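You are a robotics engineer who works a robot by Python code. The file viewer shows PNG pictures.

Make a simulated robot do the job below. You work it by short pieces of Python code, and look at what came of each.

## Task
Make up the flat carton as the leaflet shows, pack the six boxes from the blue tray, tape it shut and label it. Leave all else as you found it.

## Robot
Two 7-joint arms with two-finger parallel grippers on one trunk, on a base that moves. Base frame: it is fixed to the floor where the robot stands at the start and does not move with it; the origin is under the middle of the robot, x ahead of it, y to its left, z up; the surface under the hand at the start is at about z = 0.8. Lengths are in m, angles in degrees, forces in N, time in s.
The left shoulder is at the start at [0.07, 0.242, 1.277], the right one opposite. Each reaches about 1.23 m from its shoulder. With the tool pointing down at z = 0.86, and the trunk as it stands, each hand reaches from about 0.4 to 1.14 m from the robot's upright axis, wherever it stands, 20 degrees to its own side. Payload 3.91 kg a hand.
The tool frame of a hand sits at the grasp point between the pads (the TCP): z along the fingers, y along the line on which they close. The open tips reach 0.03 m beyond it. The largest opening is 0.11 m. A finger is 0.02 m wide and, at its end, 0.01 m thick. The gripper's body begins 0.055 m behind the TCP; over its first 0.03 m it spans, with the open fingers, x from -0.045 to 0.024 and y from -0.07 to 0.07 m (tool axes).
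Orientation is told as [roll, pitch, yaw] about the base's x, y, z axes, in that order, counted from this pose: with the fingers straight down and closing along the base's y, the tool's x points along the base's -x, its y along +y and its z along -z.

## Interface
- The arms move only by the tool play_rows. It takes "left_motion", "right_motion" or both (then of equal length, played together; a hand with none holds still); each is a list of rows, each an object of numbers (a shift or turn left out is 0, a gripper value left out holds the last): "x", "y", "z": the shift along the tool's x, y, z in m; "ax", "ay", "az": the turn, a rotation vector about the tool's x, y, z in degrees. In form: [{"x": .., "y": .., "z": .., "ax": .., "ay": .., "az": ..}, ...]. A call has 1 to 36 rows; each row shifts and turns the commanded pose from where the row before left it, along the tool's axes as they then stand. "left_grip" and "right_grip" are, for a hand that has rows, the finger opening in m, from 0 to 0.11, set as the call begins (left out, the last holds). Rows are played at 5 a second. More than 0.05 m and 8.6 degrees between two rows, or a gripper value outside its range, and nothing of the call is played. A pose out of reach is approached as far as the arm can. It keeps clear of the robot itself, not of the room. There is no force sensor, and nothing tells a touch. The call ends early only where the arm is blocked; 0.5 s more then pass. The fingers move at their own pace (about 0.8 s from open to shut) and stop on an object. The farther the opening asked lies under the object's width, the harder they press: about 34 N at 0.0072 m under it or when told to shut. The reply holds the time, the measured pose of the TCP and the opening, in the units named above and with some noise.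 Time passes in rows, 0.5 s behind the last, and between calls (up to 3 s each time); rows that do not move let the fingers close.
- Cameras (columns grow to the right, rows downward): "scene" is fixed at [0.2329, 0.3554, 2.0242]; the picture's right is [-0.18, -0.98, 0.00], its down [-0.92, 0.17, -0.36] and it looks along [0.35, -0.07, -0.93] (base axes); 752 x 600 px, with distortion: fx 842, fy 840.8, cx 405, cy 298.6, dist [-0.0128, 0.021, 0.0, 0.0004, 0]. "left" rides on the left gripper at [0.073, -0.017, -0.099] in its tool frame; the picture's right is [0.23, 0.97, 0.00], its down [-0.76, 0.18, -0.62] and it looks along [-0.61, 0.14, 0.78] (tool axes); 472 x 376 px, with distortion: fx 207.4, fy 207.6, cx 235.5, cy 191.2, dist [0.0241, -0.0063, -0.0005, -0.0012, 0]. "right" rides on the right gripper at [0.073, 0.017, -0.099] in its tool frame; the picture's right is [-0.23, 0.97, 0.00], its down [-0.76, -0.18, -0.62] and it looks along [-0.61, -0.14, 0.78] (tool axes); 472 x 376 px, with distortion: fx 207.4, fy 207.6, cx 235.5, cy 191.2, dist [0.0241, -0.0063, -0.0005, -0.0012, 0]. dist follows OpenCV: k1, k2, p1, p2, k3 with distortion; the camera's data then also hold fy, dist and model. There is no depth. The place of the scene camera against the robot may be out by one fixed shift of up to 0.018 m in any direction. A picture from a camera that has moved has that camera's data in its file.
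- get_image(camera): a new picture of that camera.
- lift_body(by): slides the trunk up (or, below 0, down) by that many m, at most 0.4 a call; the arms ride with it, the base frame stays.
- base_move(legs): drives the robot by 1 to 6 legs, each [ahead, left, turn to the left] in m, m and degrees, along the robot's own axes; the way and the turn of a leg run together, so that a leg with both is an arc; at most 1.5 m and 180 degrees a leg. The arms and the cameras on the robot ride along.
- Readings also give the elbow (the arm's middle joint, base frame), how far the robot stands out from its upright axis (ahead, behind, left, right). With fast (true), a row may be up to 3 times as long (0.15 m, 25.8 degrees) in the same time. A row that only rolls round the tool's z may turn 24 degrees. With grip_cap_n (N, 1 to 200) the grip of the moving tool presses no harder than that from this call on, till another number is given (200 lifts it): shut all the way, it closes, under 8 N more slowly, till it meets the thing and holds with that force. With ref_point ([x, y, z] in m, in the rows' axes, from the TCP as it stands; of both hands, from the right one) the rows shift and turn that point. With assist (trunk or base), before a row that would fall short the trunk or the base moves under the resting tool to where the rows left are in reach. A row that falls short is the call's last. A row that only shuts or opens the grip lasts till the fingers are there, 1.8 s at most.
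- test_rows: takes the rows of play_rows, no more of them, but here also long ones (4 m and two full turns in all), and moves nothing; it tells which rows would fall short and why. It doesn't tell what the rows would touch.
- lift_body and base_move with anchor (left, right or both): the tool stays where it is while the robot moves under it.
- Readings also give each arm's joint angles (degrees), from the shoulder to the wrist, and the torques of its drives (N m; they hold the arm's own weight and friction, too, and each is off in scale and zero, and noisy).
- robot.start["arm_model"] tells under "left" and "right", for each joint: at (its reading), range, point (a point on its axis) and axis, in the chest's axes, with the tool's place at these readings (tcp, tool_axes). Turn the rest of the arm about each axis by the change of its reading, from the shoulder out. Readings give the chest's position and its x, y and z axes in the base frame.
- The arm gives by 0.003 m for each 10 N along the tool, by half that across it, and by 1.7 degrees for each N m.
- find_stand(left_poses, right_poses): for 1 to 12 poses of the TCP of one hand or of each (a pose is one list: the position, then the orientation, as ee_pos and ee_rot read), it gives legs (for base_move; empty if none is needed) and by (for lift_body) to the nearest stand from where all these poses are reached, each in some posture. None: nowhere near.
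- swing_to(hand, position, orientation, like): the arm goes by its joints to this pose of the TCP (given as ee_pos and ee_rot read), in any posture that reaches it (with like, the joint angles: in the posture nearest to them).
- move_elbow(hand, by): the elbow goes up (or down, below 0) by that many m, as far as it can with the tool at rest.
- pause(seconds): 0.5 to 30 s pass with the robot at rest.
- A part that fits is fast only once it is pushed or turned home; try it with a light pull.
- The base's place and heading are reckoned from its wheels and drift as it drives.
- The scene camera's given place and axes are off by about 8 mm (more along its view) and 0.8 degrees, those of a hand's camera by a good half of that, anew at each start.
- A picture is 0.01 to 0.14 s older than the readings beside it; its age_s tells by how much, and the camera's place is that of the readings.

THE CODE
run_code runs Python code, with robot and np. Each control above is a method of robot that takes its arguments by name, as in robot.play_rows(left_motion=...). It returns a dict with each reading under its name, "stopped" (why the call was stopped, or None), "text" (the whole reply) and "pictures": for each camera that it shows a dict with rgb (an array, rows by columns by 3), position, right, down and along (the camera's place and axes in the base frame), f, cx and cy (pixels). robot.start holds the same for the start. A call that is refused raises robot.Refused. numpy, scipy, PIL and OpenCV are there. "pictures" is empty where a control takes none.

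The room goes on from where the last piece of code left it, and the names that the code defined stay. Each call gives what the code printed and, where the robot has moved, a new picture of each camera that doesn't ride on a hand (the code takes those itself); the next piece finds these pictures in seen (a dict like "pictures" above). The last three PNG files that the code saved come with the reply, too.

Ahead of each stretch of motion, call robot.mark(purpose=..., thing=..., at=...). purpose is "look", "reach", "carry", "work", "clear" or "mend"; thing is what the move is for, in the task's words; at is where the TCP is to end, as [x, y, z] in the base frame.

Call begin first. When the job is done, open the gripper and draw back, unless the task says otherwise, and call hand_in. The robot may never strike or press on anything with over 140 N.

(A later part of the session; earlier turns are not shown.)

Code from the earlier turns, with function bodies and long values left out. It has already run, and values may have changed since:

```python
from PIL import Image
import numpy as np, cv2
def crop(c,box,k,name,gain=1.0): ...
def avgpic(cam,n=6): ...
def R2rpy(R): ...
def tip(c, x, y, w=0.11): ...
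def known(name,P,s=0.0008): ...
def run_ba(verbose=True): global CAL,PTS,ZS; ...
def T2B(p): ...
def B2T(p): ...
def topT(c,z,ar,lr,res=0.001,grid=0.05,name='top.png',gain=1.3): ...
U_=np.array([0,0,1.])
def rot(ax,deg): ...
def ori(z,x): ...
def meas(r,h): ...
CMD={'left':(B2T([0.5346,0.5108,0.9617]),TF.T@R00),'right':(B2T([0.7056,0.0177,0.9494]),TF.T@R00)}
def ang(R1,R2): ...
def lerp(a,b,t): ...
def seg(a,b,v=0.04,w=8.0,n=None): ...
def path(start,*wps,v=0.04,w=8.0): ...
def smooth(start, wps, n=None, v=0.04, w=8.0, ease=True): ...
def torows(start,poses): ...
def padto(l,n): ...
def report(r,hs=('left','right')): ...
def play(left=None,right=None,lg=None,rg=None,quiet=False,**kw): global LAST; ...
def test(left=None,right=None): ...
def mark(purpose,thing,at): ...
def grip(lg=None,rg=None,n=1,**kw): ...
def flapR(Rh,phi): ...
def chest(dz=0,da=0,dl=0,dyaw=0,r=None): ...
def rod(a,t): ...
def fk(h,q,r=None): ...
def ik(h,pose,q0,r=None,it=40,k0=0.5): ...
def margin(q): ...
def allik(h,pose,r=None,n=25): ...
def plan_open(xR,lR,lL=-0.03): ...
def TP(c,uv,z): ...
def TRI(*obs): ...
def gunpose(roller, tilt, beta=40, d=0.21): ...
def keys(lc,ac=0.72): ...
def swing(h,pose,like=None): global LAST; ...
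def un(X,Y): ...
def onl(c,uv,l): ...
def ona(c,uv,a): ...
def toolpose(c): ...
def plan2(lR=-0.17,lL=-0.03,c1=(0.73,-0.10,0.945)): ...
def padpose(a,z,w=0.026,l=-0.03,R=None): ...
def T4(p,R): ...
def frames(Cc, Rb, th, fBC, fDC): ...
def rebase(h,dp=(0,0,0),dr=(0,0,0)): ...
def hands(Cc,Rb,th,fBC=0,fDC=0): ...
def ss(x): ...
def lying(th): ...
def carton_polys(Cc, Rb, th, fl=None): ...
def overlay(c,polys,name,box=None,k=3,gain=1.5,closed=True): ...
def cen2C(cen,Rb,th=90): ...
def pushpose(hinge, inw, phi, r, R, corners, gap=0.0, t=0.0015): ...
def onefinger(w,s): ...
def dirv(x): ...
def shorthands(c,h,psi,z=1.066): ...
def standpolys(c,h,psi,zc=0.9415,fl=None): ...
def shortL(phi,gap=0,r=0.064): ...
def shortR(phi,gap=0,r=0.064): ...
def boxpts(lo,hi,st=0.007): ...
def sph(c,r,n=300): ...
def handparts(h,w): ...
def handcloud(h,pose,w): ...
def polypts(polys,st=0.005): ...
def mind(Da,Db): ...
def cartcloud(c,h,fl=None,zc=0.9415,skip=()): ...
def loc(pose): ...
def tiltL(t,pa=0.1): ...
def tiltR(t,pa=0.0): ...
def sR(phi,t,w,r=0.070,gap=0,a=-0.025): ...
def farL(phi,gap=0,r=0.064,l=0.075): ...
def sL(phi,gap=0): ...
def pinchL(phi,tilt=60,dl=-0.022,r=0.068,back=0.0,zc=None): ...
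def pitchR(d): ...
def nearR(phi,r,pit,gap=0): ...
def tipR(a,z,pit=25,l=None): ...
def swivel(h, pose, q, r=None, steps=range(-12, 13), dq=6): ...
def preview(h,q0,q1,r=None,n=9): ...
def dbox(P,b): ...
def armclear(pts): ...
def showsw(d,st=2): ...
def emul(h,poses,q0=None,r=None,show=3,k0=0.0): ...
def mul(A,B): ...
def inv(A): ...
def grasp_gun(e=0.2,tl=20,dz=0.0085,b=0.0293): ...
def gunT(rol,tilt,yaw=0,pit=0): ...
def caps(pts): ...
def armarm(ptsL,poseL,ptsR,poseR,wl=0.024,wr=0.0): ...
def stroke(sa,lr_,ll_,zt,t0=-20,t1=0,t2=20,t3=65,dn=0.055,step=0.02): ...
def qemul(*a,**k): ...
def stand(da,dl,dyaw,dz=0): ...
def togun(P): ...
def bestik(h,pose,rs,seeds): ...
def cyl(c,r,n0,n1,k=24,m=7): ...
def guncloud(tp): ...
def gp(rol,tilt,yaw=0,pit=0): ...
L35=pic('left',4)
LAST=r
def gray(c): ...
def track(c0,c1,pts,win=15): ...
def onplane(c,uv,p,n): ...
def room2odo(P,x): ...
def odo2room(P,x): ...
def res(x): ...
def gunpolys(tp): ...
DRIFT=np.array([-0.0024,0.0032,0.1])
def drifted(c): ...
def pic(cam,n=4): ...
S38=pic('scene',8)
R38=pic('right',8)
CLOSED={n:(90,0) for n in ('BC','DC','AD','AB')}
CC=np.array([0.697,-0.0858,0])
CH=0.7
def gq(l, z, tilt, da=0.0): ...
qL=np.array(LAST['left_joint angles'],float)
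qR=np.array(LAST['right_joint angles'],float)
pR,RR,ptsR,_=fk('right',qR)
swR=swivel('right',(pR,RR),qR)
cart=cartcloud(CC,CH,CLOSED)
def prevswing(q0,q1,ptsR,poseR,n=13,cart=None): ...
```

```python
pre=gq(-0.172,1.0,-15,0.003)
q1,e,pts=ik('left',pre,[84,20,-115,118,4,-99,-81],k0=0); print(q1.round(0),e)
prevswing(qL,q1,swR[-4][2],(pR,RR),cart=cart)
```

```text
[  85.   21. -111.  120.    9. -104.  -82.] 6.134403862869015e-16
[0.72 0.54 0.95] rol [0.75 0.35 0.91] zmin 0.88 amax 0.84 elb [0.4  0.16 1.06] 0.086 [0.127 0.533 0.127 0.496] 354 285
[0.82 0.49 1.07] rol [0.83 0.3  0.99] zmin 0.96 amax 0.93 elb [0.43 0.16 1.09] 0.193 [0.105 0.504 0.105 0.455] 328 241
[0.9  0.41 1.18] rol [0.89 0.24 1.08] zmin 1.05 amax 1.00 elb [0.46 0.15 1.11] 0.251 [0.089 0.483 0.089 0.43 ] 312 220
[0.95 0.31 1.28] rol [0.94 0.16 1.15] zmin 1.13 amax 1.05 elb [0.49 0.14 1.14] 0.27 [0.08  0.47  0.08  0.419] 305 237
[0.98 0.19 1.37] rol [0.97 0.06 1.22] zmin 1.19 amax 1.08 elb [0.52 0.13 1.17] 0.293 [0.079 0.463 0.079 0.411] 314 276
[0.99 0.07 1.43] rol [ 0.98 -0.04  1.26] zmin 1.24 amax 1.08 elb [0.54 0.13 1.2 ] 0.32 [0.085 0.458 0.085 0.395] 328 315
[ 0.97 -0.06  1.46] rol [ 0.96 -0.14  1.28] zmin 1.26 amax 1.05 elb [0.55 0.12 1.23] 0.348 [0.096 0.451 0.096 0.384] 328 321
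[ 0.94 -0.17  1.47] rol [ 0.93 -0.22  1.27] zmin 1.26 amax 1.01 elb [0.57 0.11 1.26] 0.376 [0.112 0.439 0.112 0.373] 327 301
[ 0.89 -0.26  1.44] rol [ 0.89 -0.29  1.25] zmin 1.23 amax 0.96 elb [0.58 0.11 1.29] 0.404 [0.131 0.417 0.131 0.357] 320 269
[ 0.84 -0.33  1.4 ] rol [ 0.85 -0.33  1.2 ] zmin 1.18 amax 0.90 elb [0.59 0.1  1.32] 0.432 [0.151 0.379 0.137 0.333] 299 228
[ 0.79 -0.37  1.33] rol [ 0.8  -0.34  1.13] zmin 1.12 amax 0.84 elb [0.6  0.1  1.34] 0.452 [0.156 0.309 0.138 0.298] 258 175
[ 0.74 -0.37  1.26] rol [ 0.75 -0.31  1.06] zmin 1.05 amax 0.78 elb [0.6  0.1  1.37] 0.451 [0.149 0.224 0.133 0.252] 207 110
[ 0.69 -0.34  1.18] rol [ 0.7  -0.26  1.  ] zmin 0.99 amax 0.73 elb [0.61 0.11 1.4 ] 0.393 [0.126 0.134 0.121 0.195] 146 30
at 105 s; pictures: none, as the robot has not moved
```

```python
r=robot.move_elbow(hand='right',by=-0.11); LAST=r; report(r,['right'])
assert not r['stopped']
r=swing('left',pre,q1); report(r,['right'])
S39=pic('scene',8); R39=pic('right',8); L39=pic('left',8)
overlay(S39,gunpolys(meas(LAST,'left')),'a.png',(520,60,752,300),5)
overlay(R39,gunpolys(meas(LAST,'left')),'b.png',None,3)
crop(L39,(0,0,472,376),3,'c.png',1.3)
```

```text
right p [ 0.6962 -0.0483  1.02  ] err mm [-1.9 -0.2  5.2] rot err [ 0.1 -0.6 -0.3] w 0.0 q [28.1, 1.0, -65.8, 97.9, -33.0, -78.6, -114.6] tq [26.33, -15.44, 3.55, 14.71, 0.16, 0.37, 0.45] elb [ 0.32 -0.5   0.99]
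t 106.4 stopped None chest [0.0812, -0.246, 1.4568]
left p [ 0.6917 -0.3414  1.1829] err mm [ 0.9 -2.6 -0.2] rot err [-0.5 -0.1 -0. ] w 0.0219 q [85.0, 21.0, -109.9, 121.1, 8.9, -105.0, -82.5] tq [43.61, 0.91, 16.52, 4.71, -2.64, -1.3, 0.02] elb [0.6  0.11 1.4 ]
t 113.1 stopped None chest [0.0829, -0.2498, 1.4539]
right p [ 0.6955 -0.0476  1.0193] err mm [-2.6  0.4  4.5] rot err [ 0.1 -0.1 -0.4] w 0.0 q [28.2, 0.5, -65.8, 97.9, -32.8, -79.4, -115.1] tq [26.5, -13.15, 4.61, 12.4, 0.0, 0.12, 0.33] elb [ 0.32 -0.5   0.98]
t 113.1 stopped None chest [0.0829, -0.2498, 1.4539]
at 113 s; pictures: scene, a.png, b.png, c.png
```

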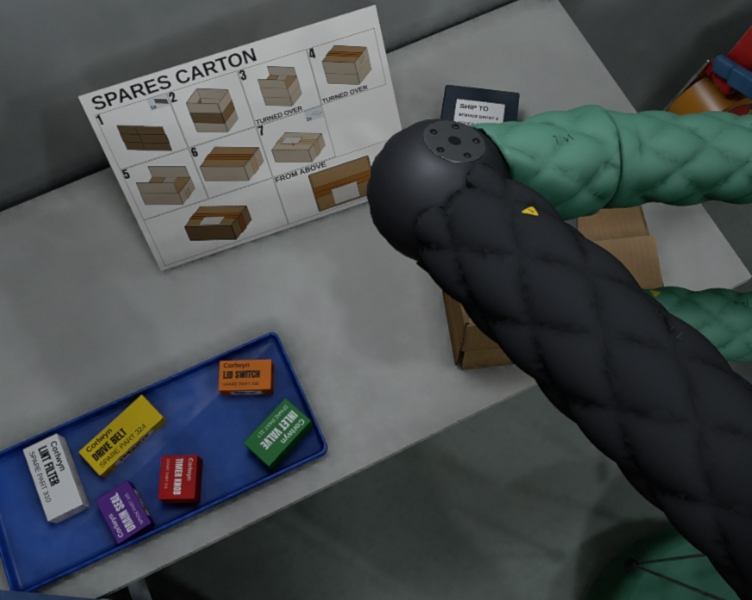

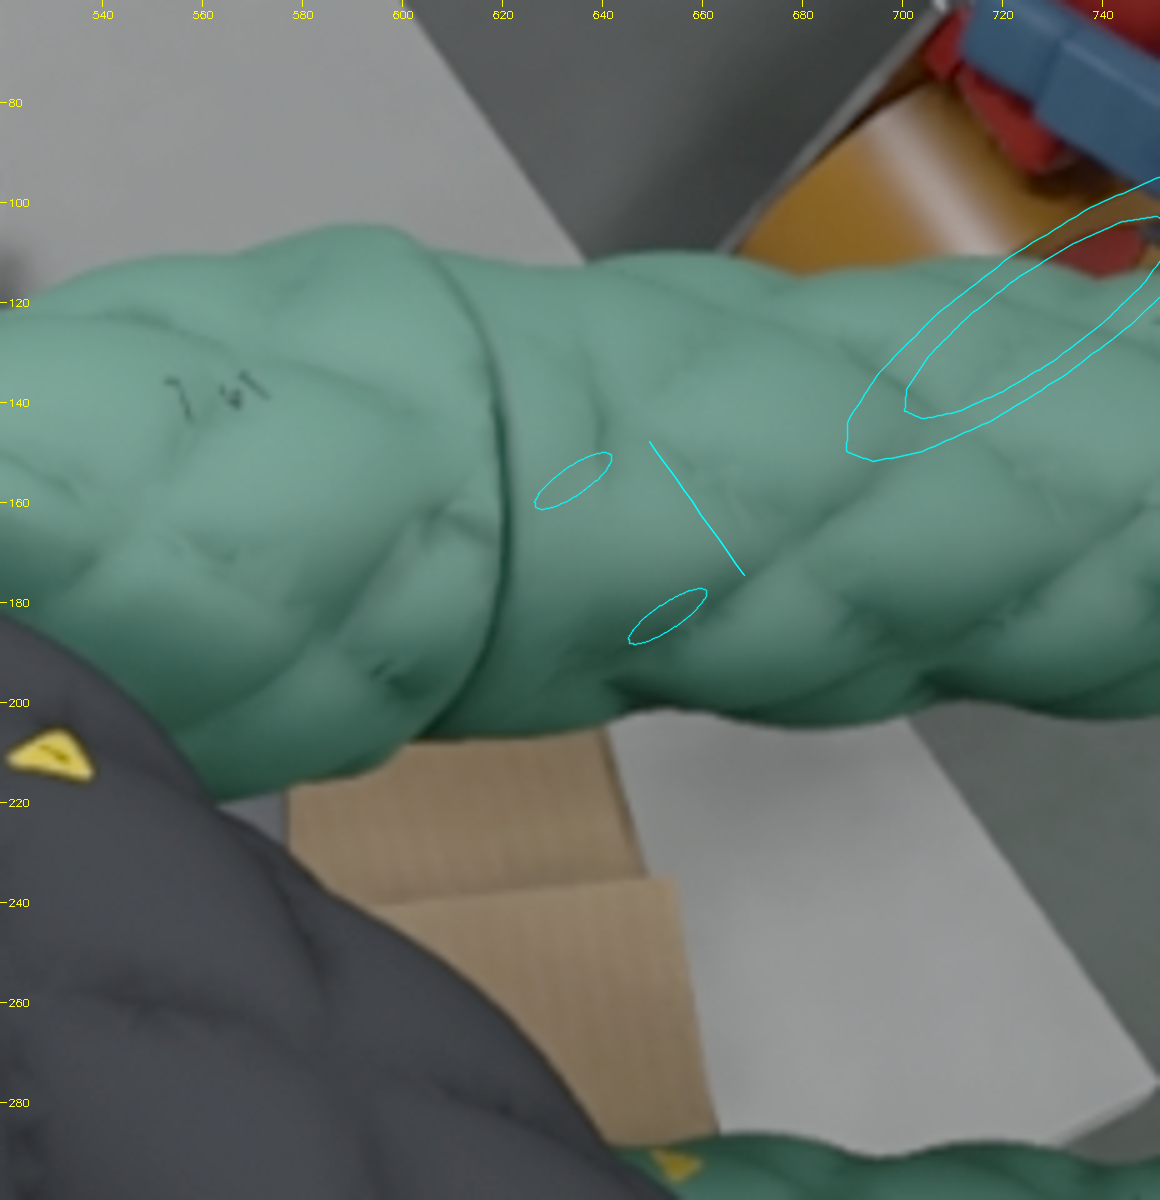

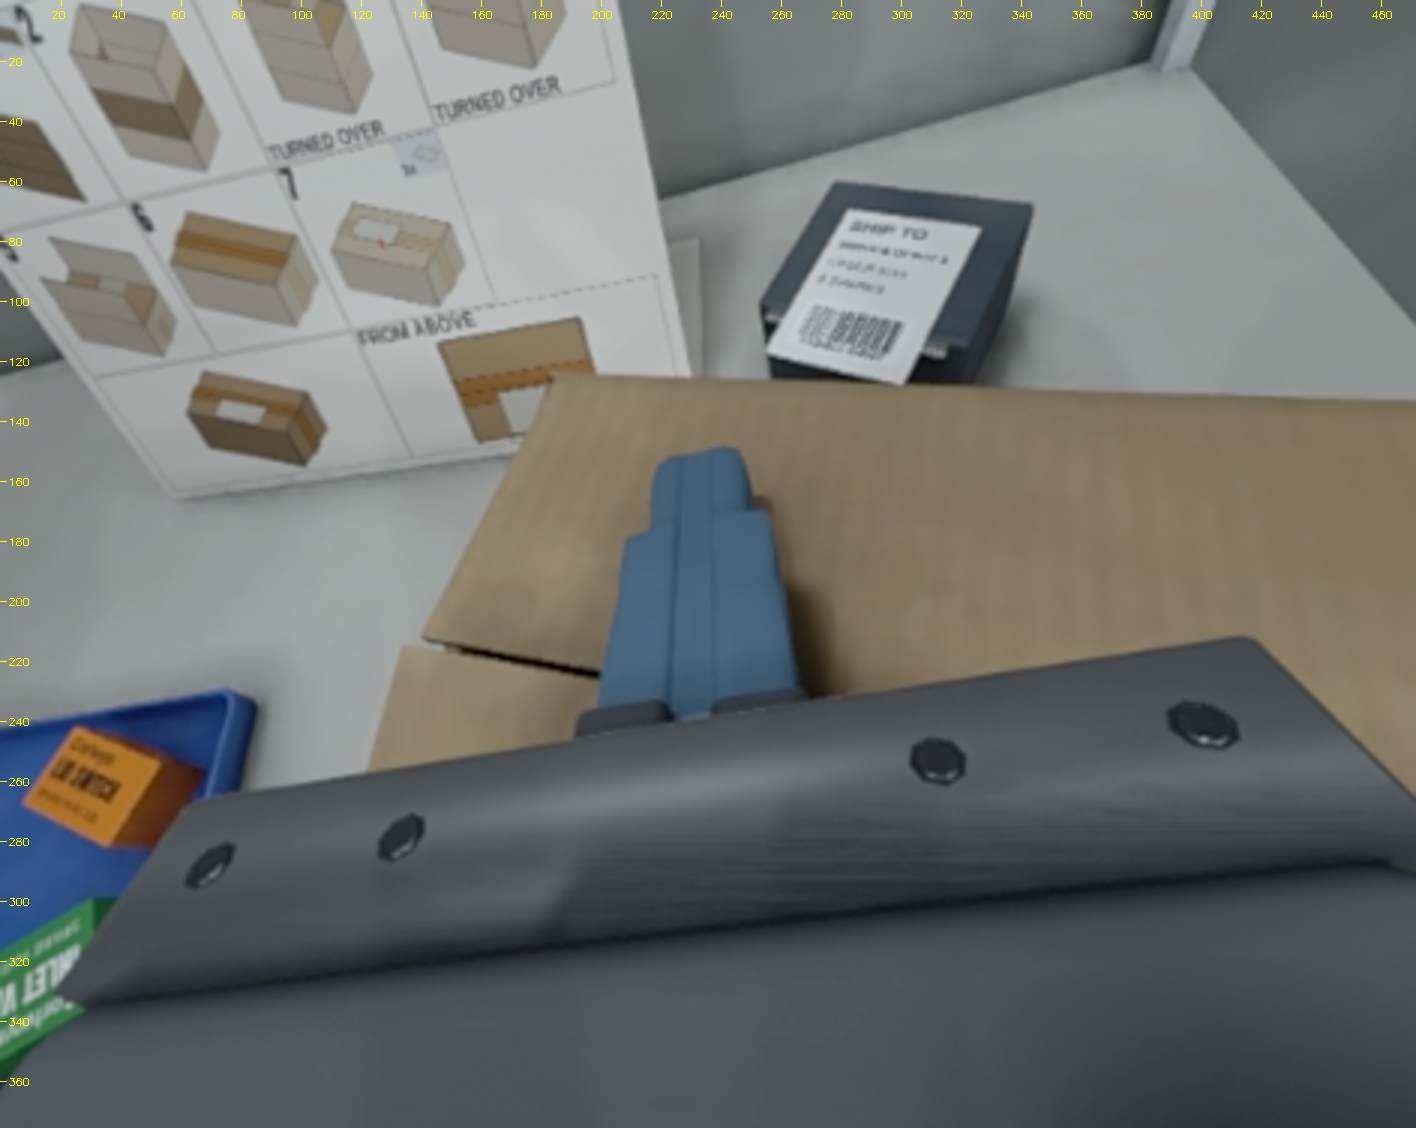

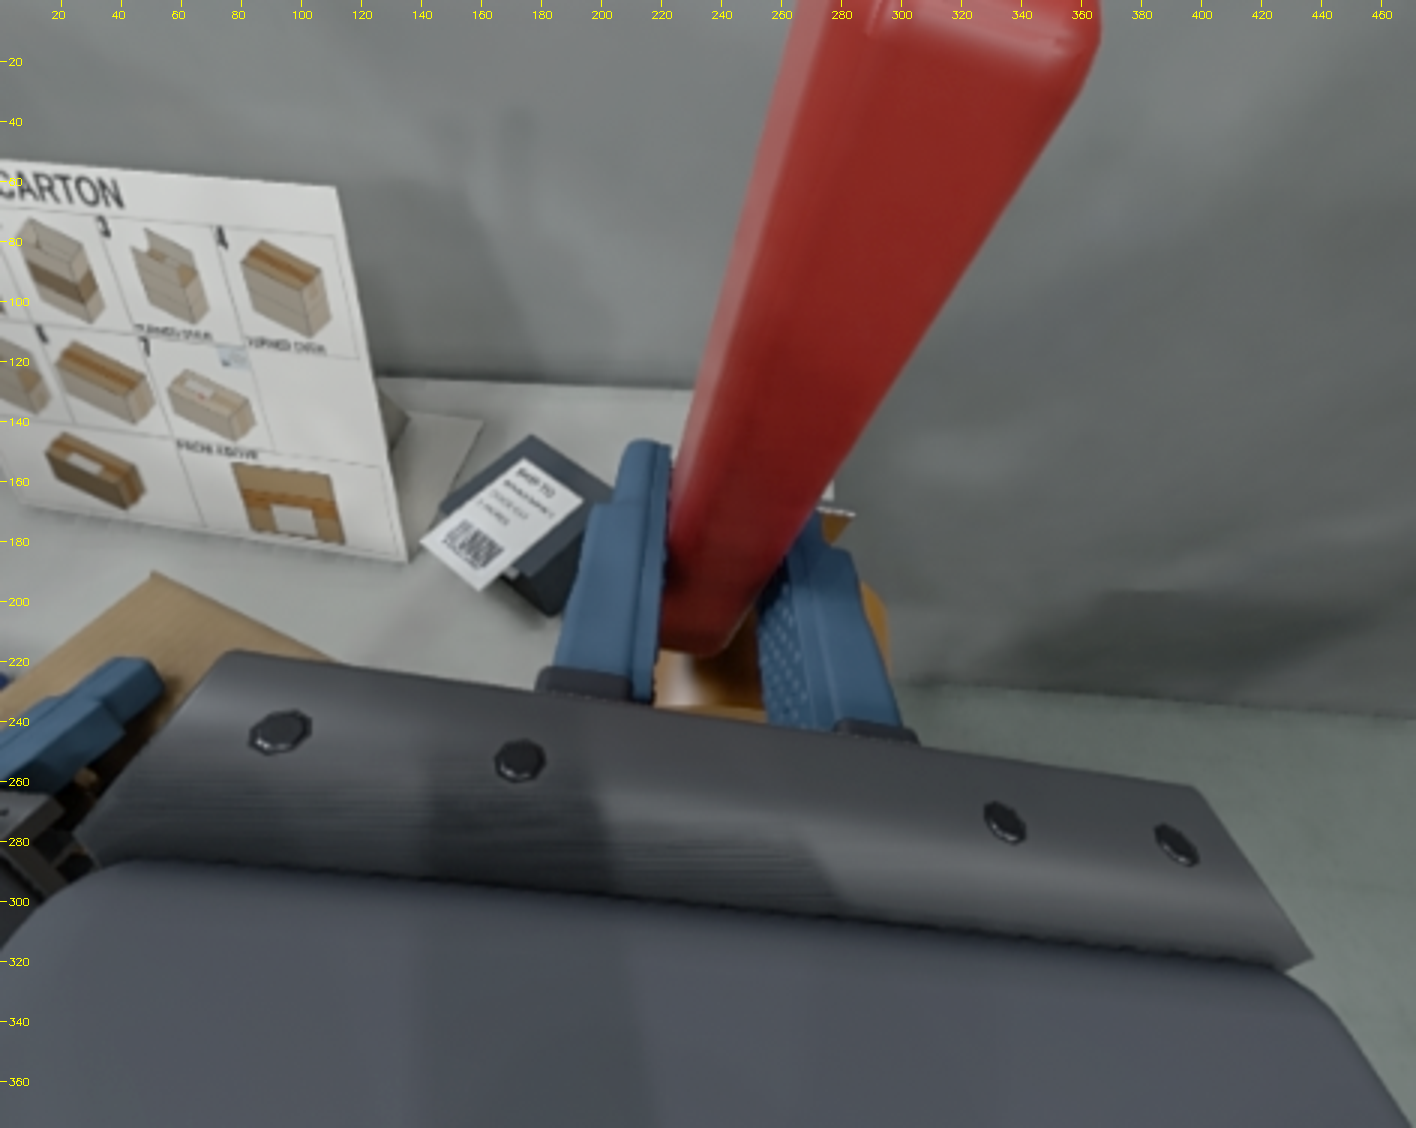

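```python
print('R far edge',TP(R39,np.array([[183.5,124.3],[300,127.5],[470,133.5]]),0.995).round(4))
print('R farflap left tip',TP(R39,np.array([[140.5,212],[198,224]]),0.996).round(4))
print('R nearflap left tip',TP(R39,np.array([[134,215]]),1.008).round(4))
print('S nearflap right tip',TP(S39,np.array([[654,235.3],[596,241],[663,286]]),1.008).round(4), TP(S39,np.array([[641,205],[649,235]]),0.994).round(4))
crop(S39,(420,270,540,390),9,'a.png',1.4)
print({k:v.mean(0).round(3) for k,v in guncloud(meas(LAST,'left')).items()})
crop(L39,(0,150,160,310),7,'b.png',1.3)
```

```text
R far edge [[ 0.7863 -0.0042  0.995 ]
 [ 0.7537 -0.1004  0.995 ]
 [ 0.719  -0.1967  0.995 ]]
R farflap left tip [[ 0.7066  0.0286  0.996 ]
 [ 0.6895 -0.0161  0.996 ]]
R nearflap left tip [[0.6993 0.0246 1.008 ]]
S nearflap right tip [[ 0.6107 -0.2168  1.008 ]
 [ 0.6371 -0.145   1.008 ]
 [ 0.5451 -0.1888  1.008 ]] [[ 0.6605 -0.2324  0.994 ]
 [ 0.618  -0.2182  0.994 ]]
{'roller': array([ 0.704, -0.262,  0.999]), 'roll': array([ 0.704, -0.346,  1.085]), 'handle': array([ 0.704, -0.347,  1.211]), 'blade': array([ 0.704, -0.285,  1.002]), 'plate': array([ 0.73 , -0.307,  1.106])}
at 113 s; pictures: a.png, b.png
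```

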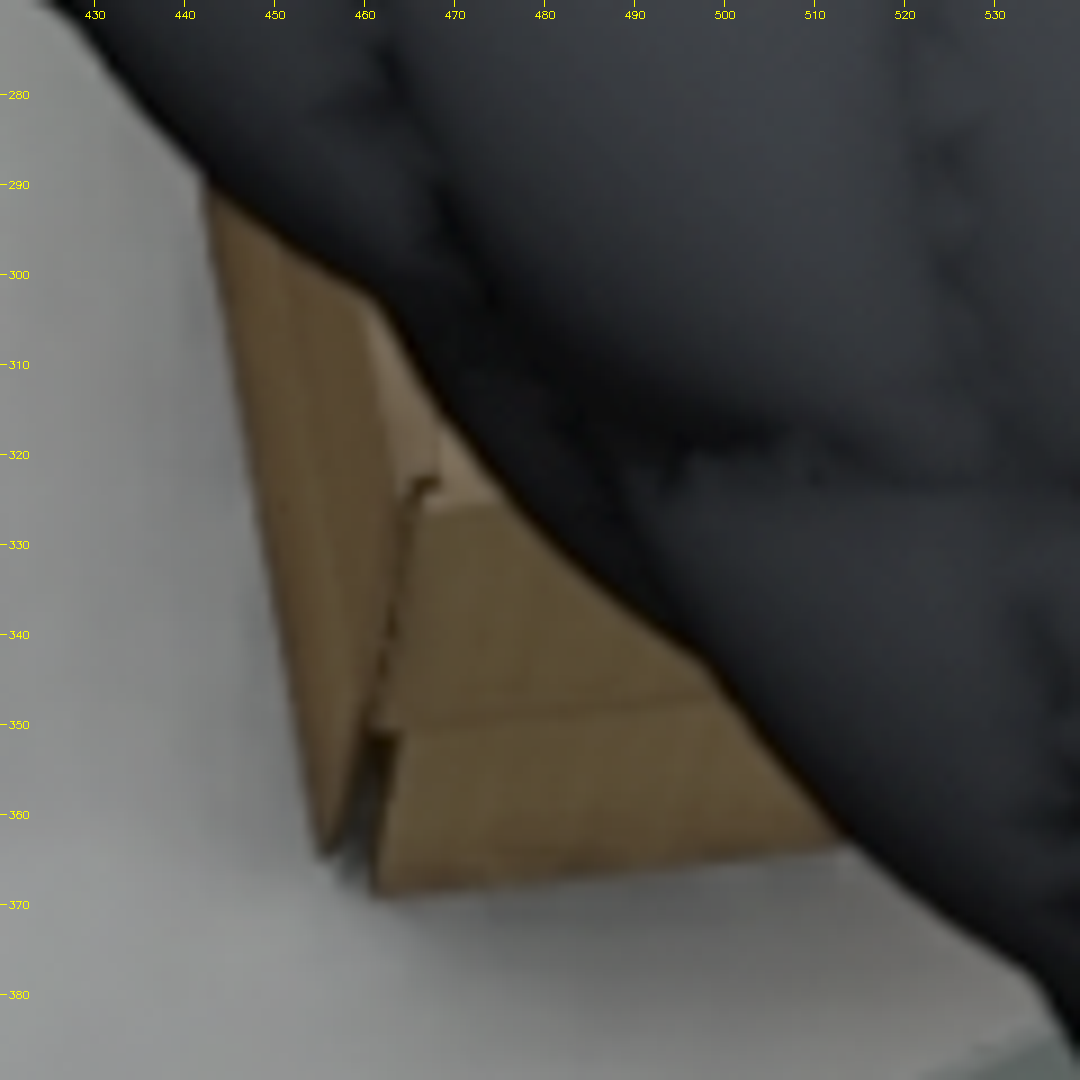

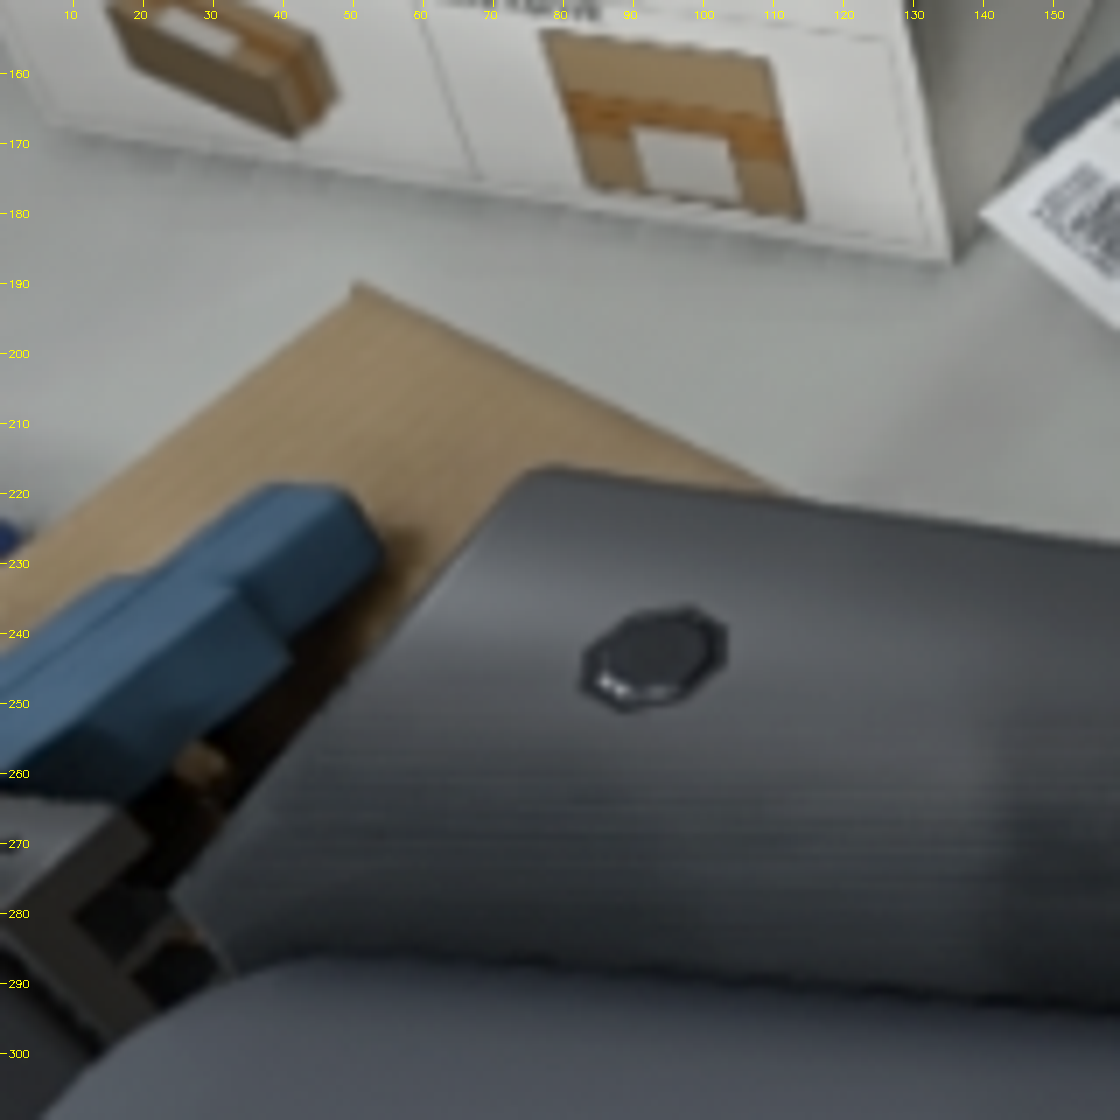

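```python
CH=-19.4; CC=np.array([0.6567,-0.0965,0])
TIPC=np.array([-0.0095,0,0.03])
cR=CMD['right']; tip=cR[0]+cR[1]@TIPC; print(tip)
def Rtip(tip,pit,yaw): R=rot(U_,yaw)@pitchR(pit); return (np.array(tip)-R@TIPC,R)
tg=Rtip(tip,23,-22)
tr=[Rtip(tip,25+(23-25)*t,0.3+(-22-0.3)*t) for t in (0.15,0.4,0.65,0.88,1)]
o=emul('right',tr,show=2)
qL=np.array(LAST['left_joint angles'],float); pL,RL,ptsL,_=fk('left',qL)
print(armarm(ptsL,(pL,RL),o[-1][2],tg), mind(guncloud((pL,RL)),handcloud('right',tg,0))[0])
mark('mend','carton',tuple(tg[0]))
r=play(right=tr)
R40=pic('right',8); S40=pic('scene',4)
overlay(R40,gunpolys(meas(LAST,'left')),'a.png',None,3,1.3)
```

```text
[ 0.72129045 -0.04795866  0.9935    ]
0 [  28.   -1.  -65.   95.  -34.  -80. -113.] err 0.000 m 22 elb [ 0.33 -0.48  0.98] (np.float64(0.208), 'table')
2 [  27.   -5.  -65.   90.  -42.  -88. -108.] err 0.000 m 18 elb [ 0.32 -0.44  0.99] (np.float64(0.208), 'table')
4 [  27.   -8.  -64.   86.  -46.  -93. -105.] err 0.000 m 15 elb [ 0.32 -0.41  0.99] (np.float64(0.208), 'table')
right min clearance (np.float64(0.208), 'table') at 0 min margin 15 max err 0.000
[0.157 0.16  0.143 0.241] (181, 'roller', 'body')
right p [ 0.6965 -0.0394  1.0202] err mm [-2.7 -0.4  6.2] rot err [ 0.  -0.2 -0.1] w 0.0 q [27.0, -7.9, -64.0, 88.7, -46.2, -94.3, -105.9] tq [25.29, -18.08, 2.19, 14.96, 0.57, 0.74, 0.48] elb [ 0.31 -0.42  0.99]
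t 114.5 stopped None chest [0.082, -0.2509, 1.4533]
at 114 s; pictures: scene, a.png
```

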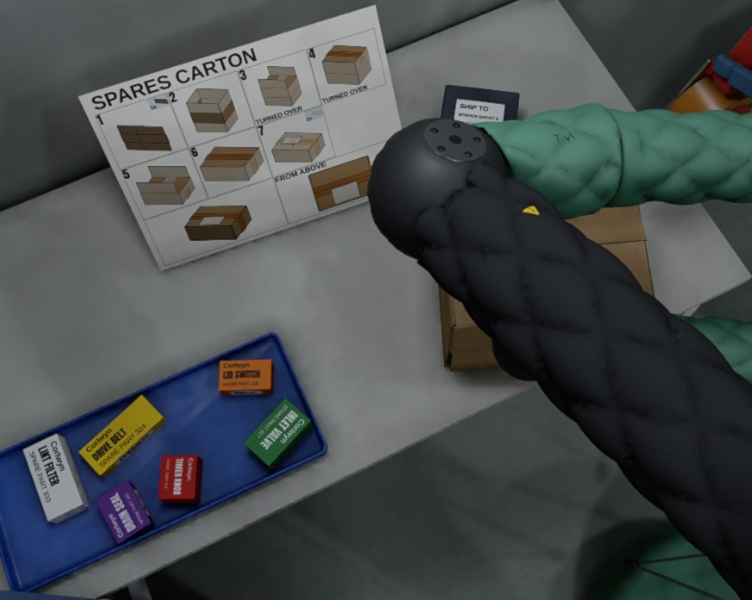

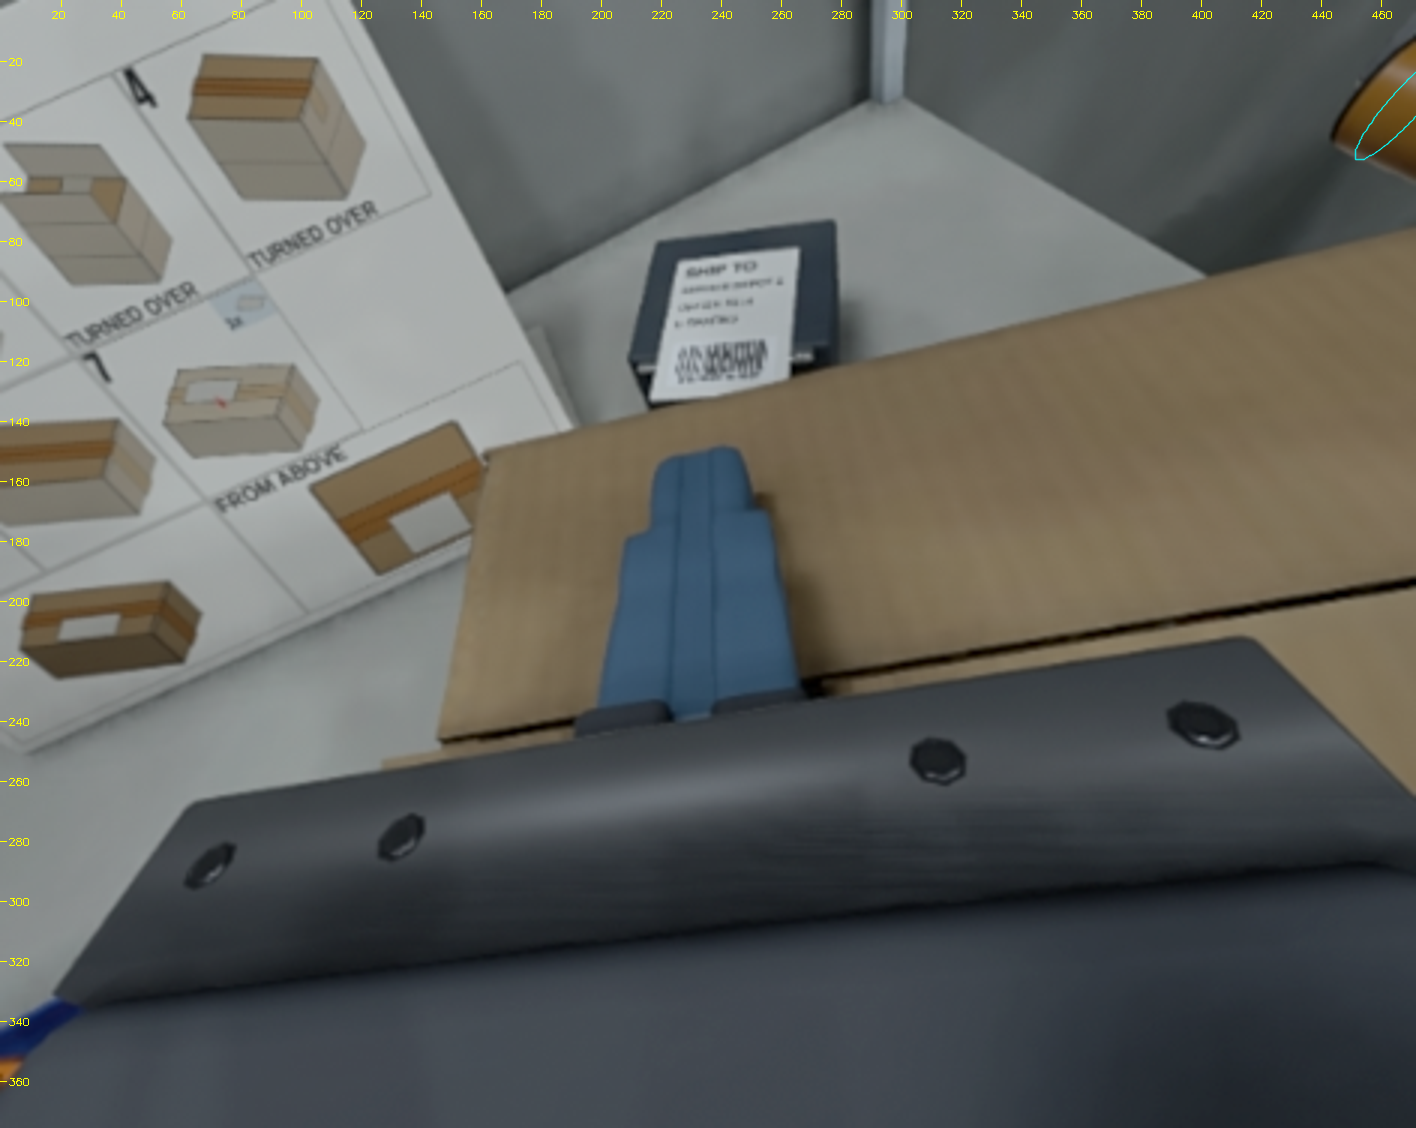

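```python
print('R far edge',TP(R40,np.array([[160.5,149.5],[300,117],[470,75.5]]),0.997).round(4))
print('R farflap tip edge',TP(R40,np.array([[146.3,246],[290,222],[470,192]]),0.997).round(4))
for z in (0.997,1.002,1.007,1.012): print(z,'R nearflap',TP(R40,np.array([[127.3,254],[290,225.5],[470,196]]),z).round(4).tolist())
crop(S40,(570,190,680,310),9,'a.png',1.4)
crop(R40,(400,0,472,100),11,'b.png',1.4)
L40=pic('left',8)
a=np.hstack([L35['rgb'][100:250,170:320],L40['rgb'][100:250,170:320]]); Image.fromarray(np.clip(255*(a/255.)**(1/1.5),0,255).astype(np.uint8)).resize((1500,750),Image.BICUBIC).save('c.png')
```

```text
R far edge [[ 0.7834 -0.0052  0.997 ]
 [ 0.7397 -0.1167  0.997 ]
 [ 0.6971 -0.2273  0.997 ]]
R farflap tip edge [[ 0.7068  0.0287  0.997 ]
 [ 0.6714 -0.0611  0.997 ]
 [ 0.636  -0.1517  0.997 ]]
0.997 R nearflap [[0.7087, 0.0424, 0.997], [0.6695, -0.0598, 0.997], [0.6344, -0.1497, 0.997]]
1.002 R nearflap [[0.7058, 0.0394, 1.002], [0.6682, -0.0588, 1.002], [0.6345, -0.1451, 1.002]]
1.007 R nearflap [[0.703, 0.0364, 1.007], [0.6669, -0.0578, 1.007], [0.6346, -0.1406, 1.007]]
1.012 R nearflap [[0.7001, 0.0333, 1.012], [0.6656, -0.0568, 1.012], [0.6346, -0.136, 1.012]]
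at 114 s; pictures: a.png, b.png, c.png
```

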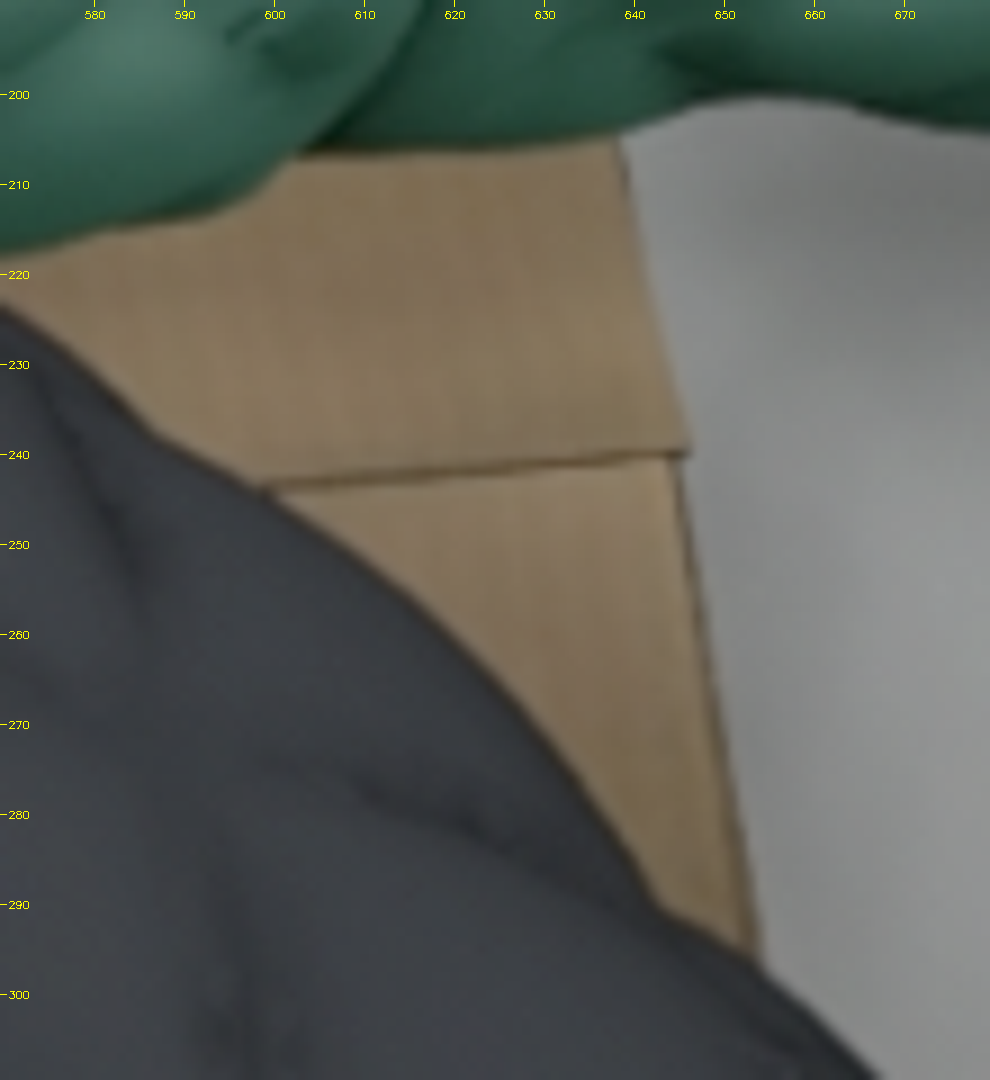

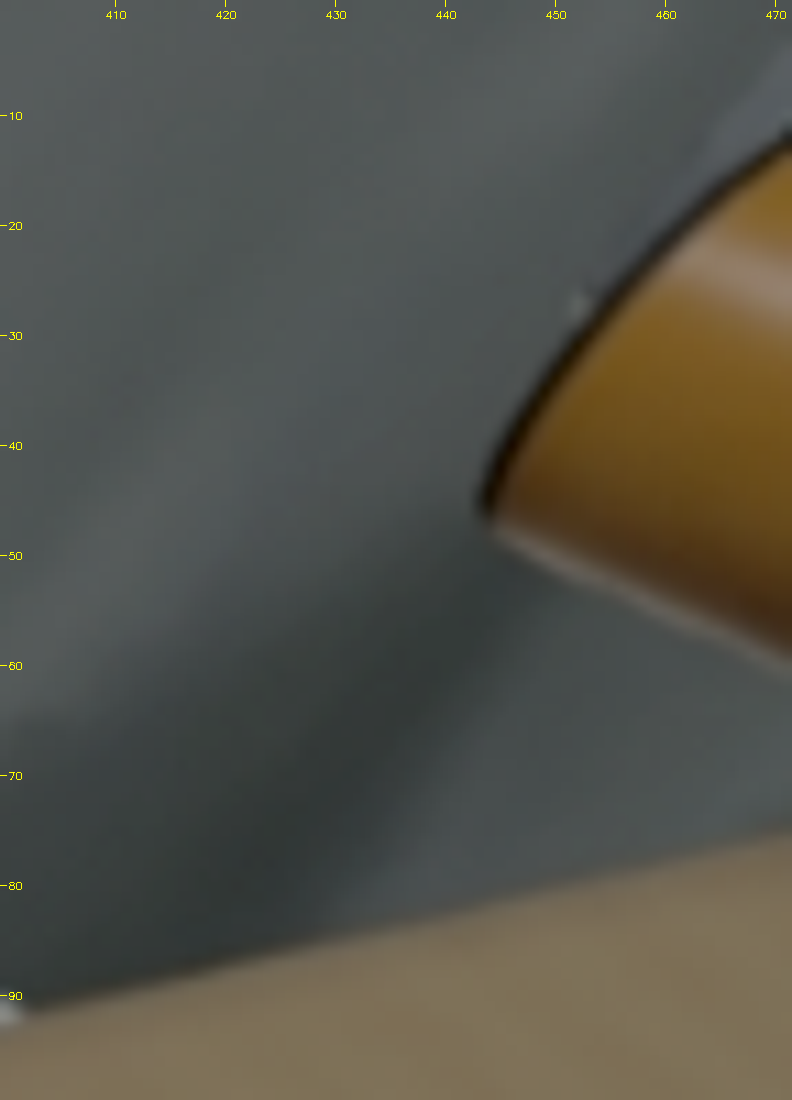

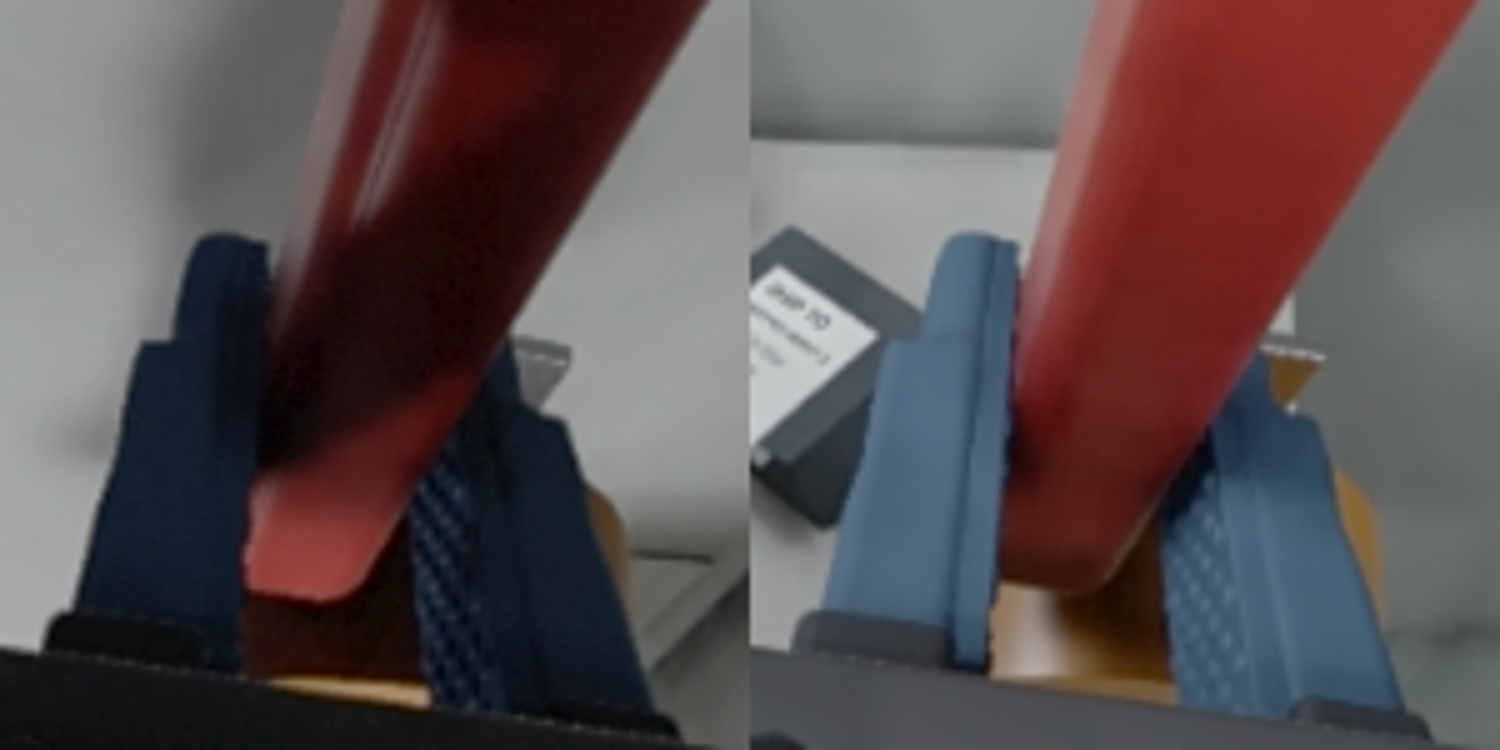

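```python
print(TP(S40,np.array([[646.3,239.8],[598,243.5],[638.5,205]]),0.999).round(4))
print(TP(S40,np.array([[643.7,240.3],[652.3,297],[654.3,297],[645.3,241]]),0.995).round(4))
crop(S40,(420,270,540,390),9,'c.png',1.4)
def tocart(P): return ((np.array(P)-CC)@rot(U_,CH)).round(4)
CH=-21.3
sR=TP(S40,np.array([[643.7,240.3]]),0.995)[0]; CC=np.r_[(sR+rot(U_,CH)@np.array([0,0.127,0]))[:2],0]; print(CC)
overlay(S40,standpolys(CC,CH,CH+90,0.9425,CLOSED),'a.png',(420,160,680,400),4)
overlay(R40,standpolys(CC,CH,CH+90,0.9425,CLOSED),'b.png',None,3)
```

```text
[[ 0.6122 -0.2088  0.999 ]
 [ 0.6356 -0.1494  0.999 ]
 [ 0.6603 -0.2269  0.999 ]]
[[ 0.6142 -0.2073  0.995 ]
 [ 0.5411 -0.1744  0.995 ]
 [ 0.54   -0.1767  0.995 ]
 [ 0.6124 -0.2086  0.995 ]]
[ 0.66033846 -0.08897773  0.        ]
at 114 s; pictures: c.png, a.png, b.png
```

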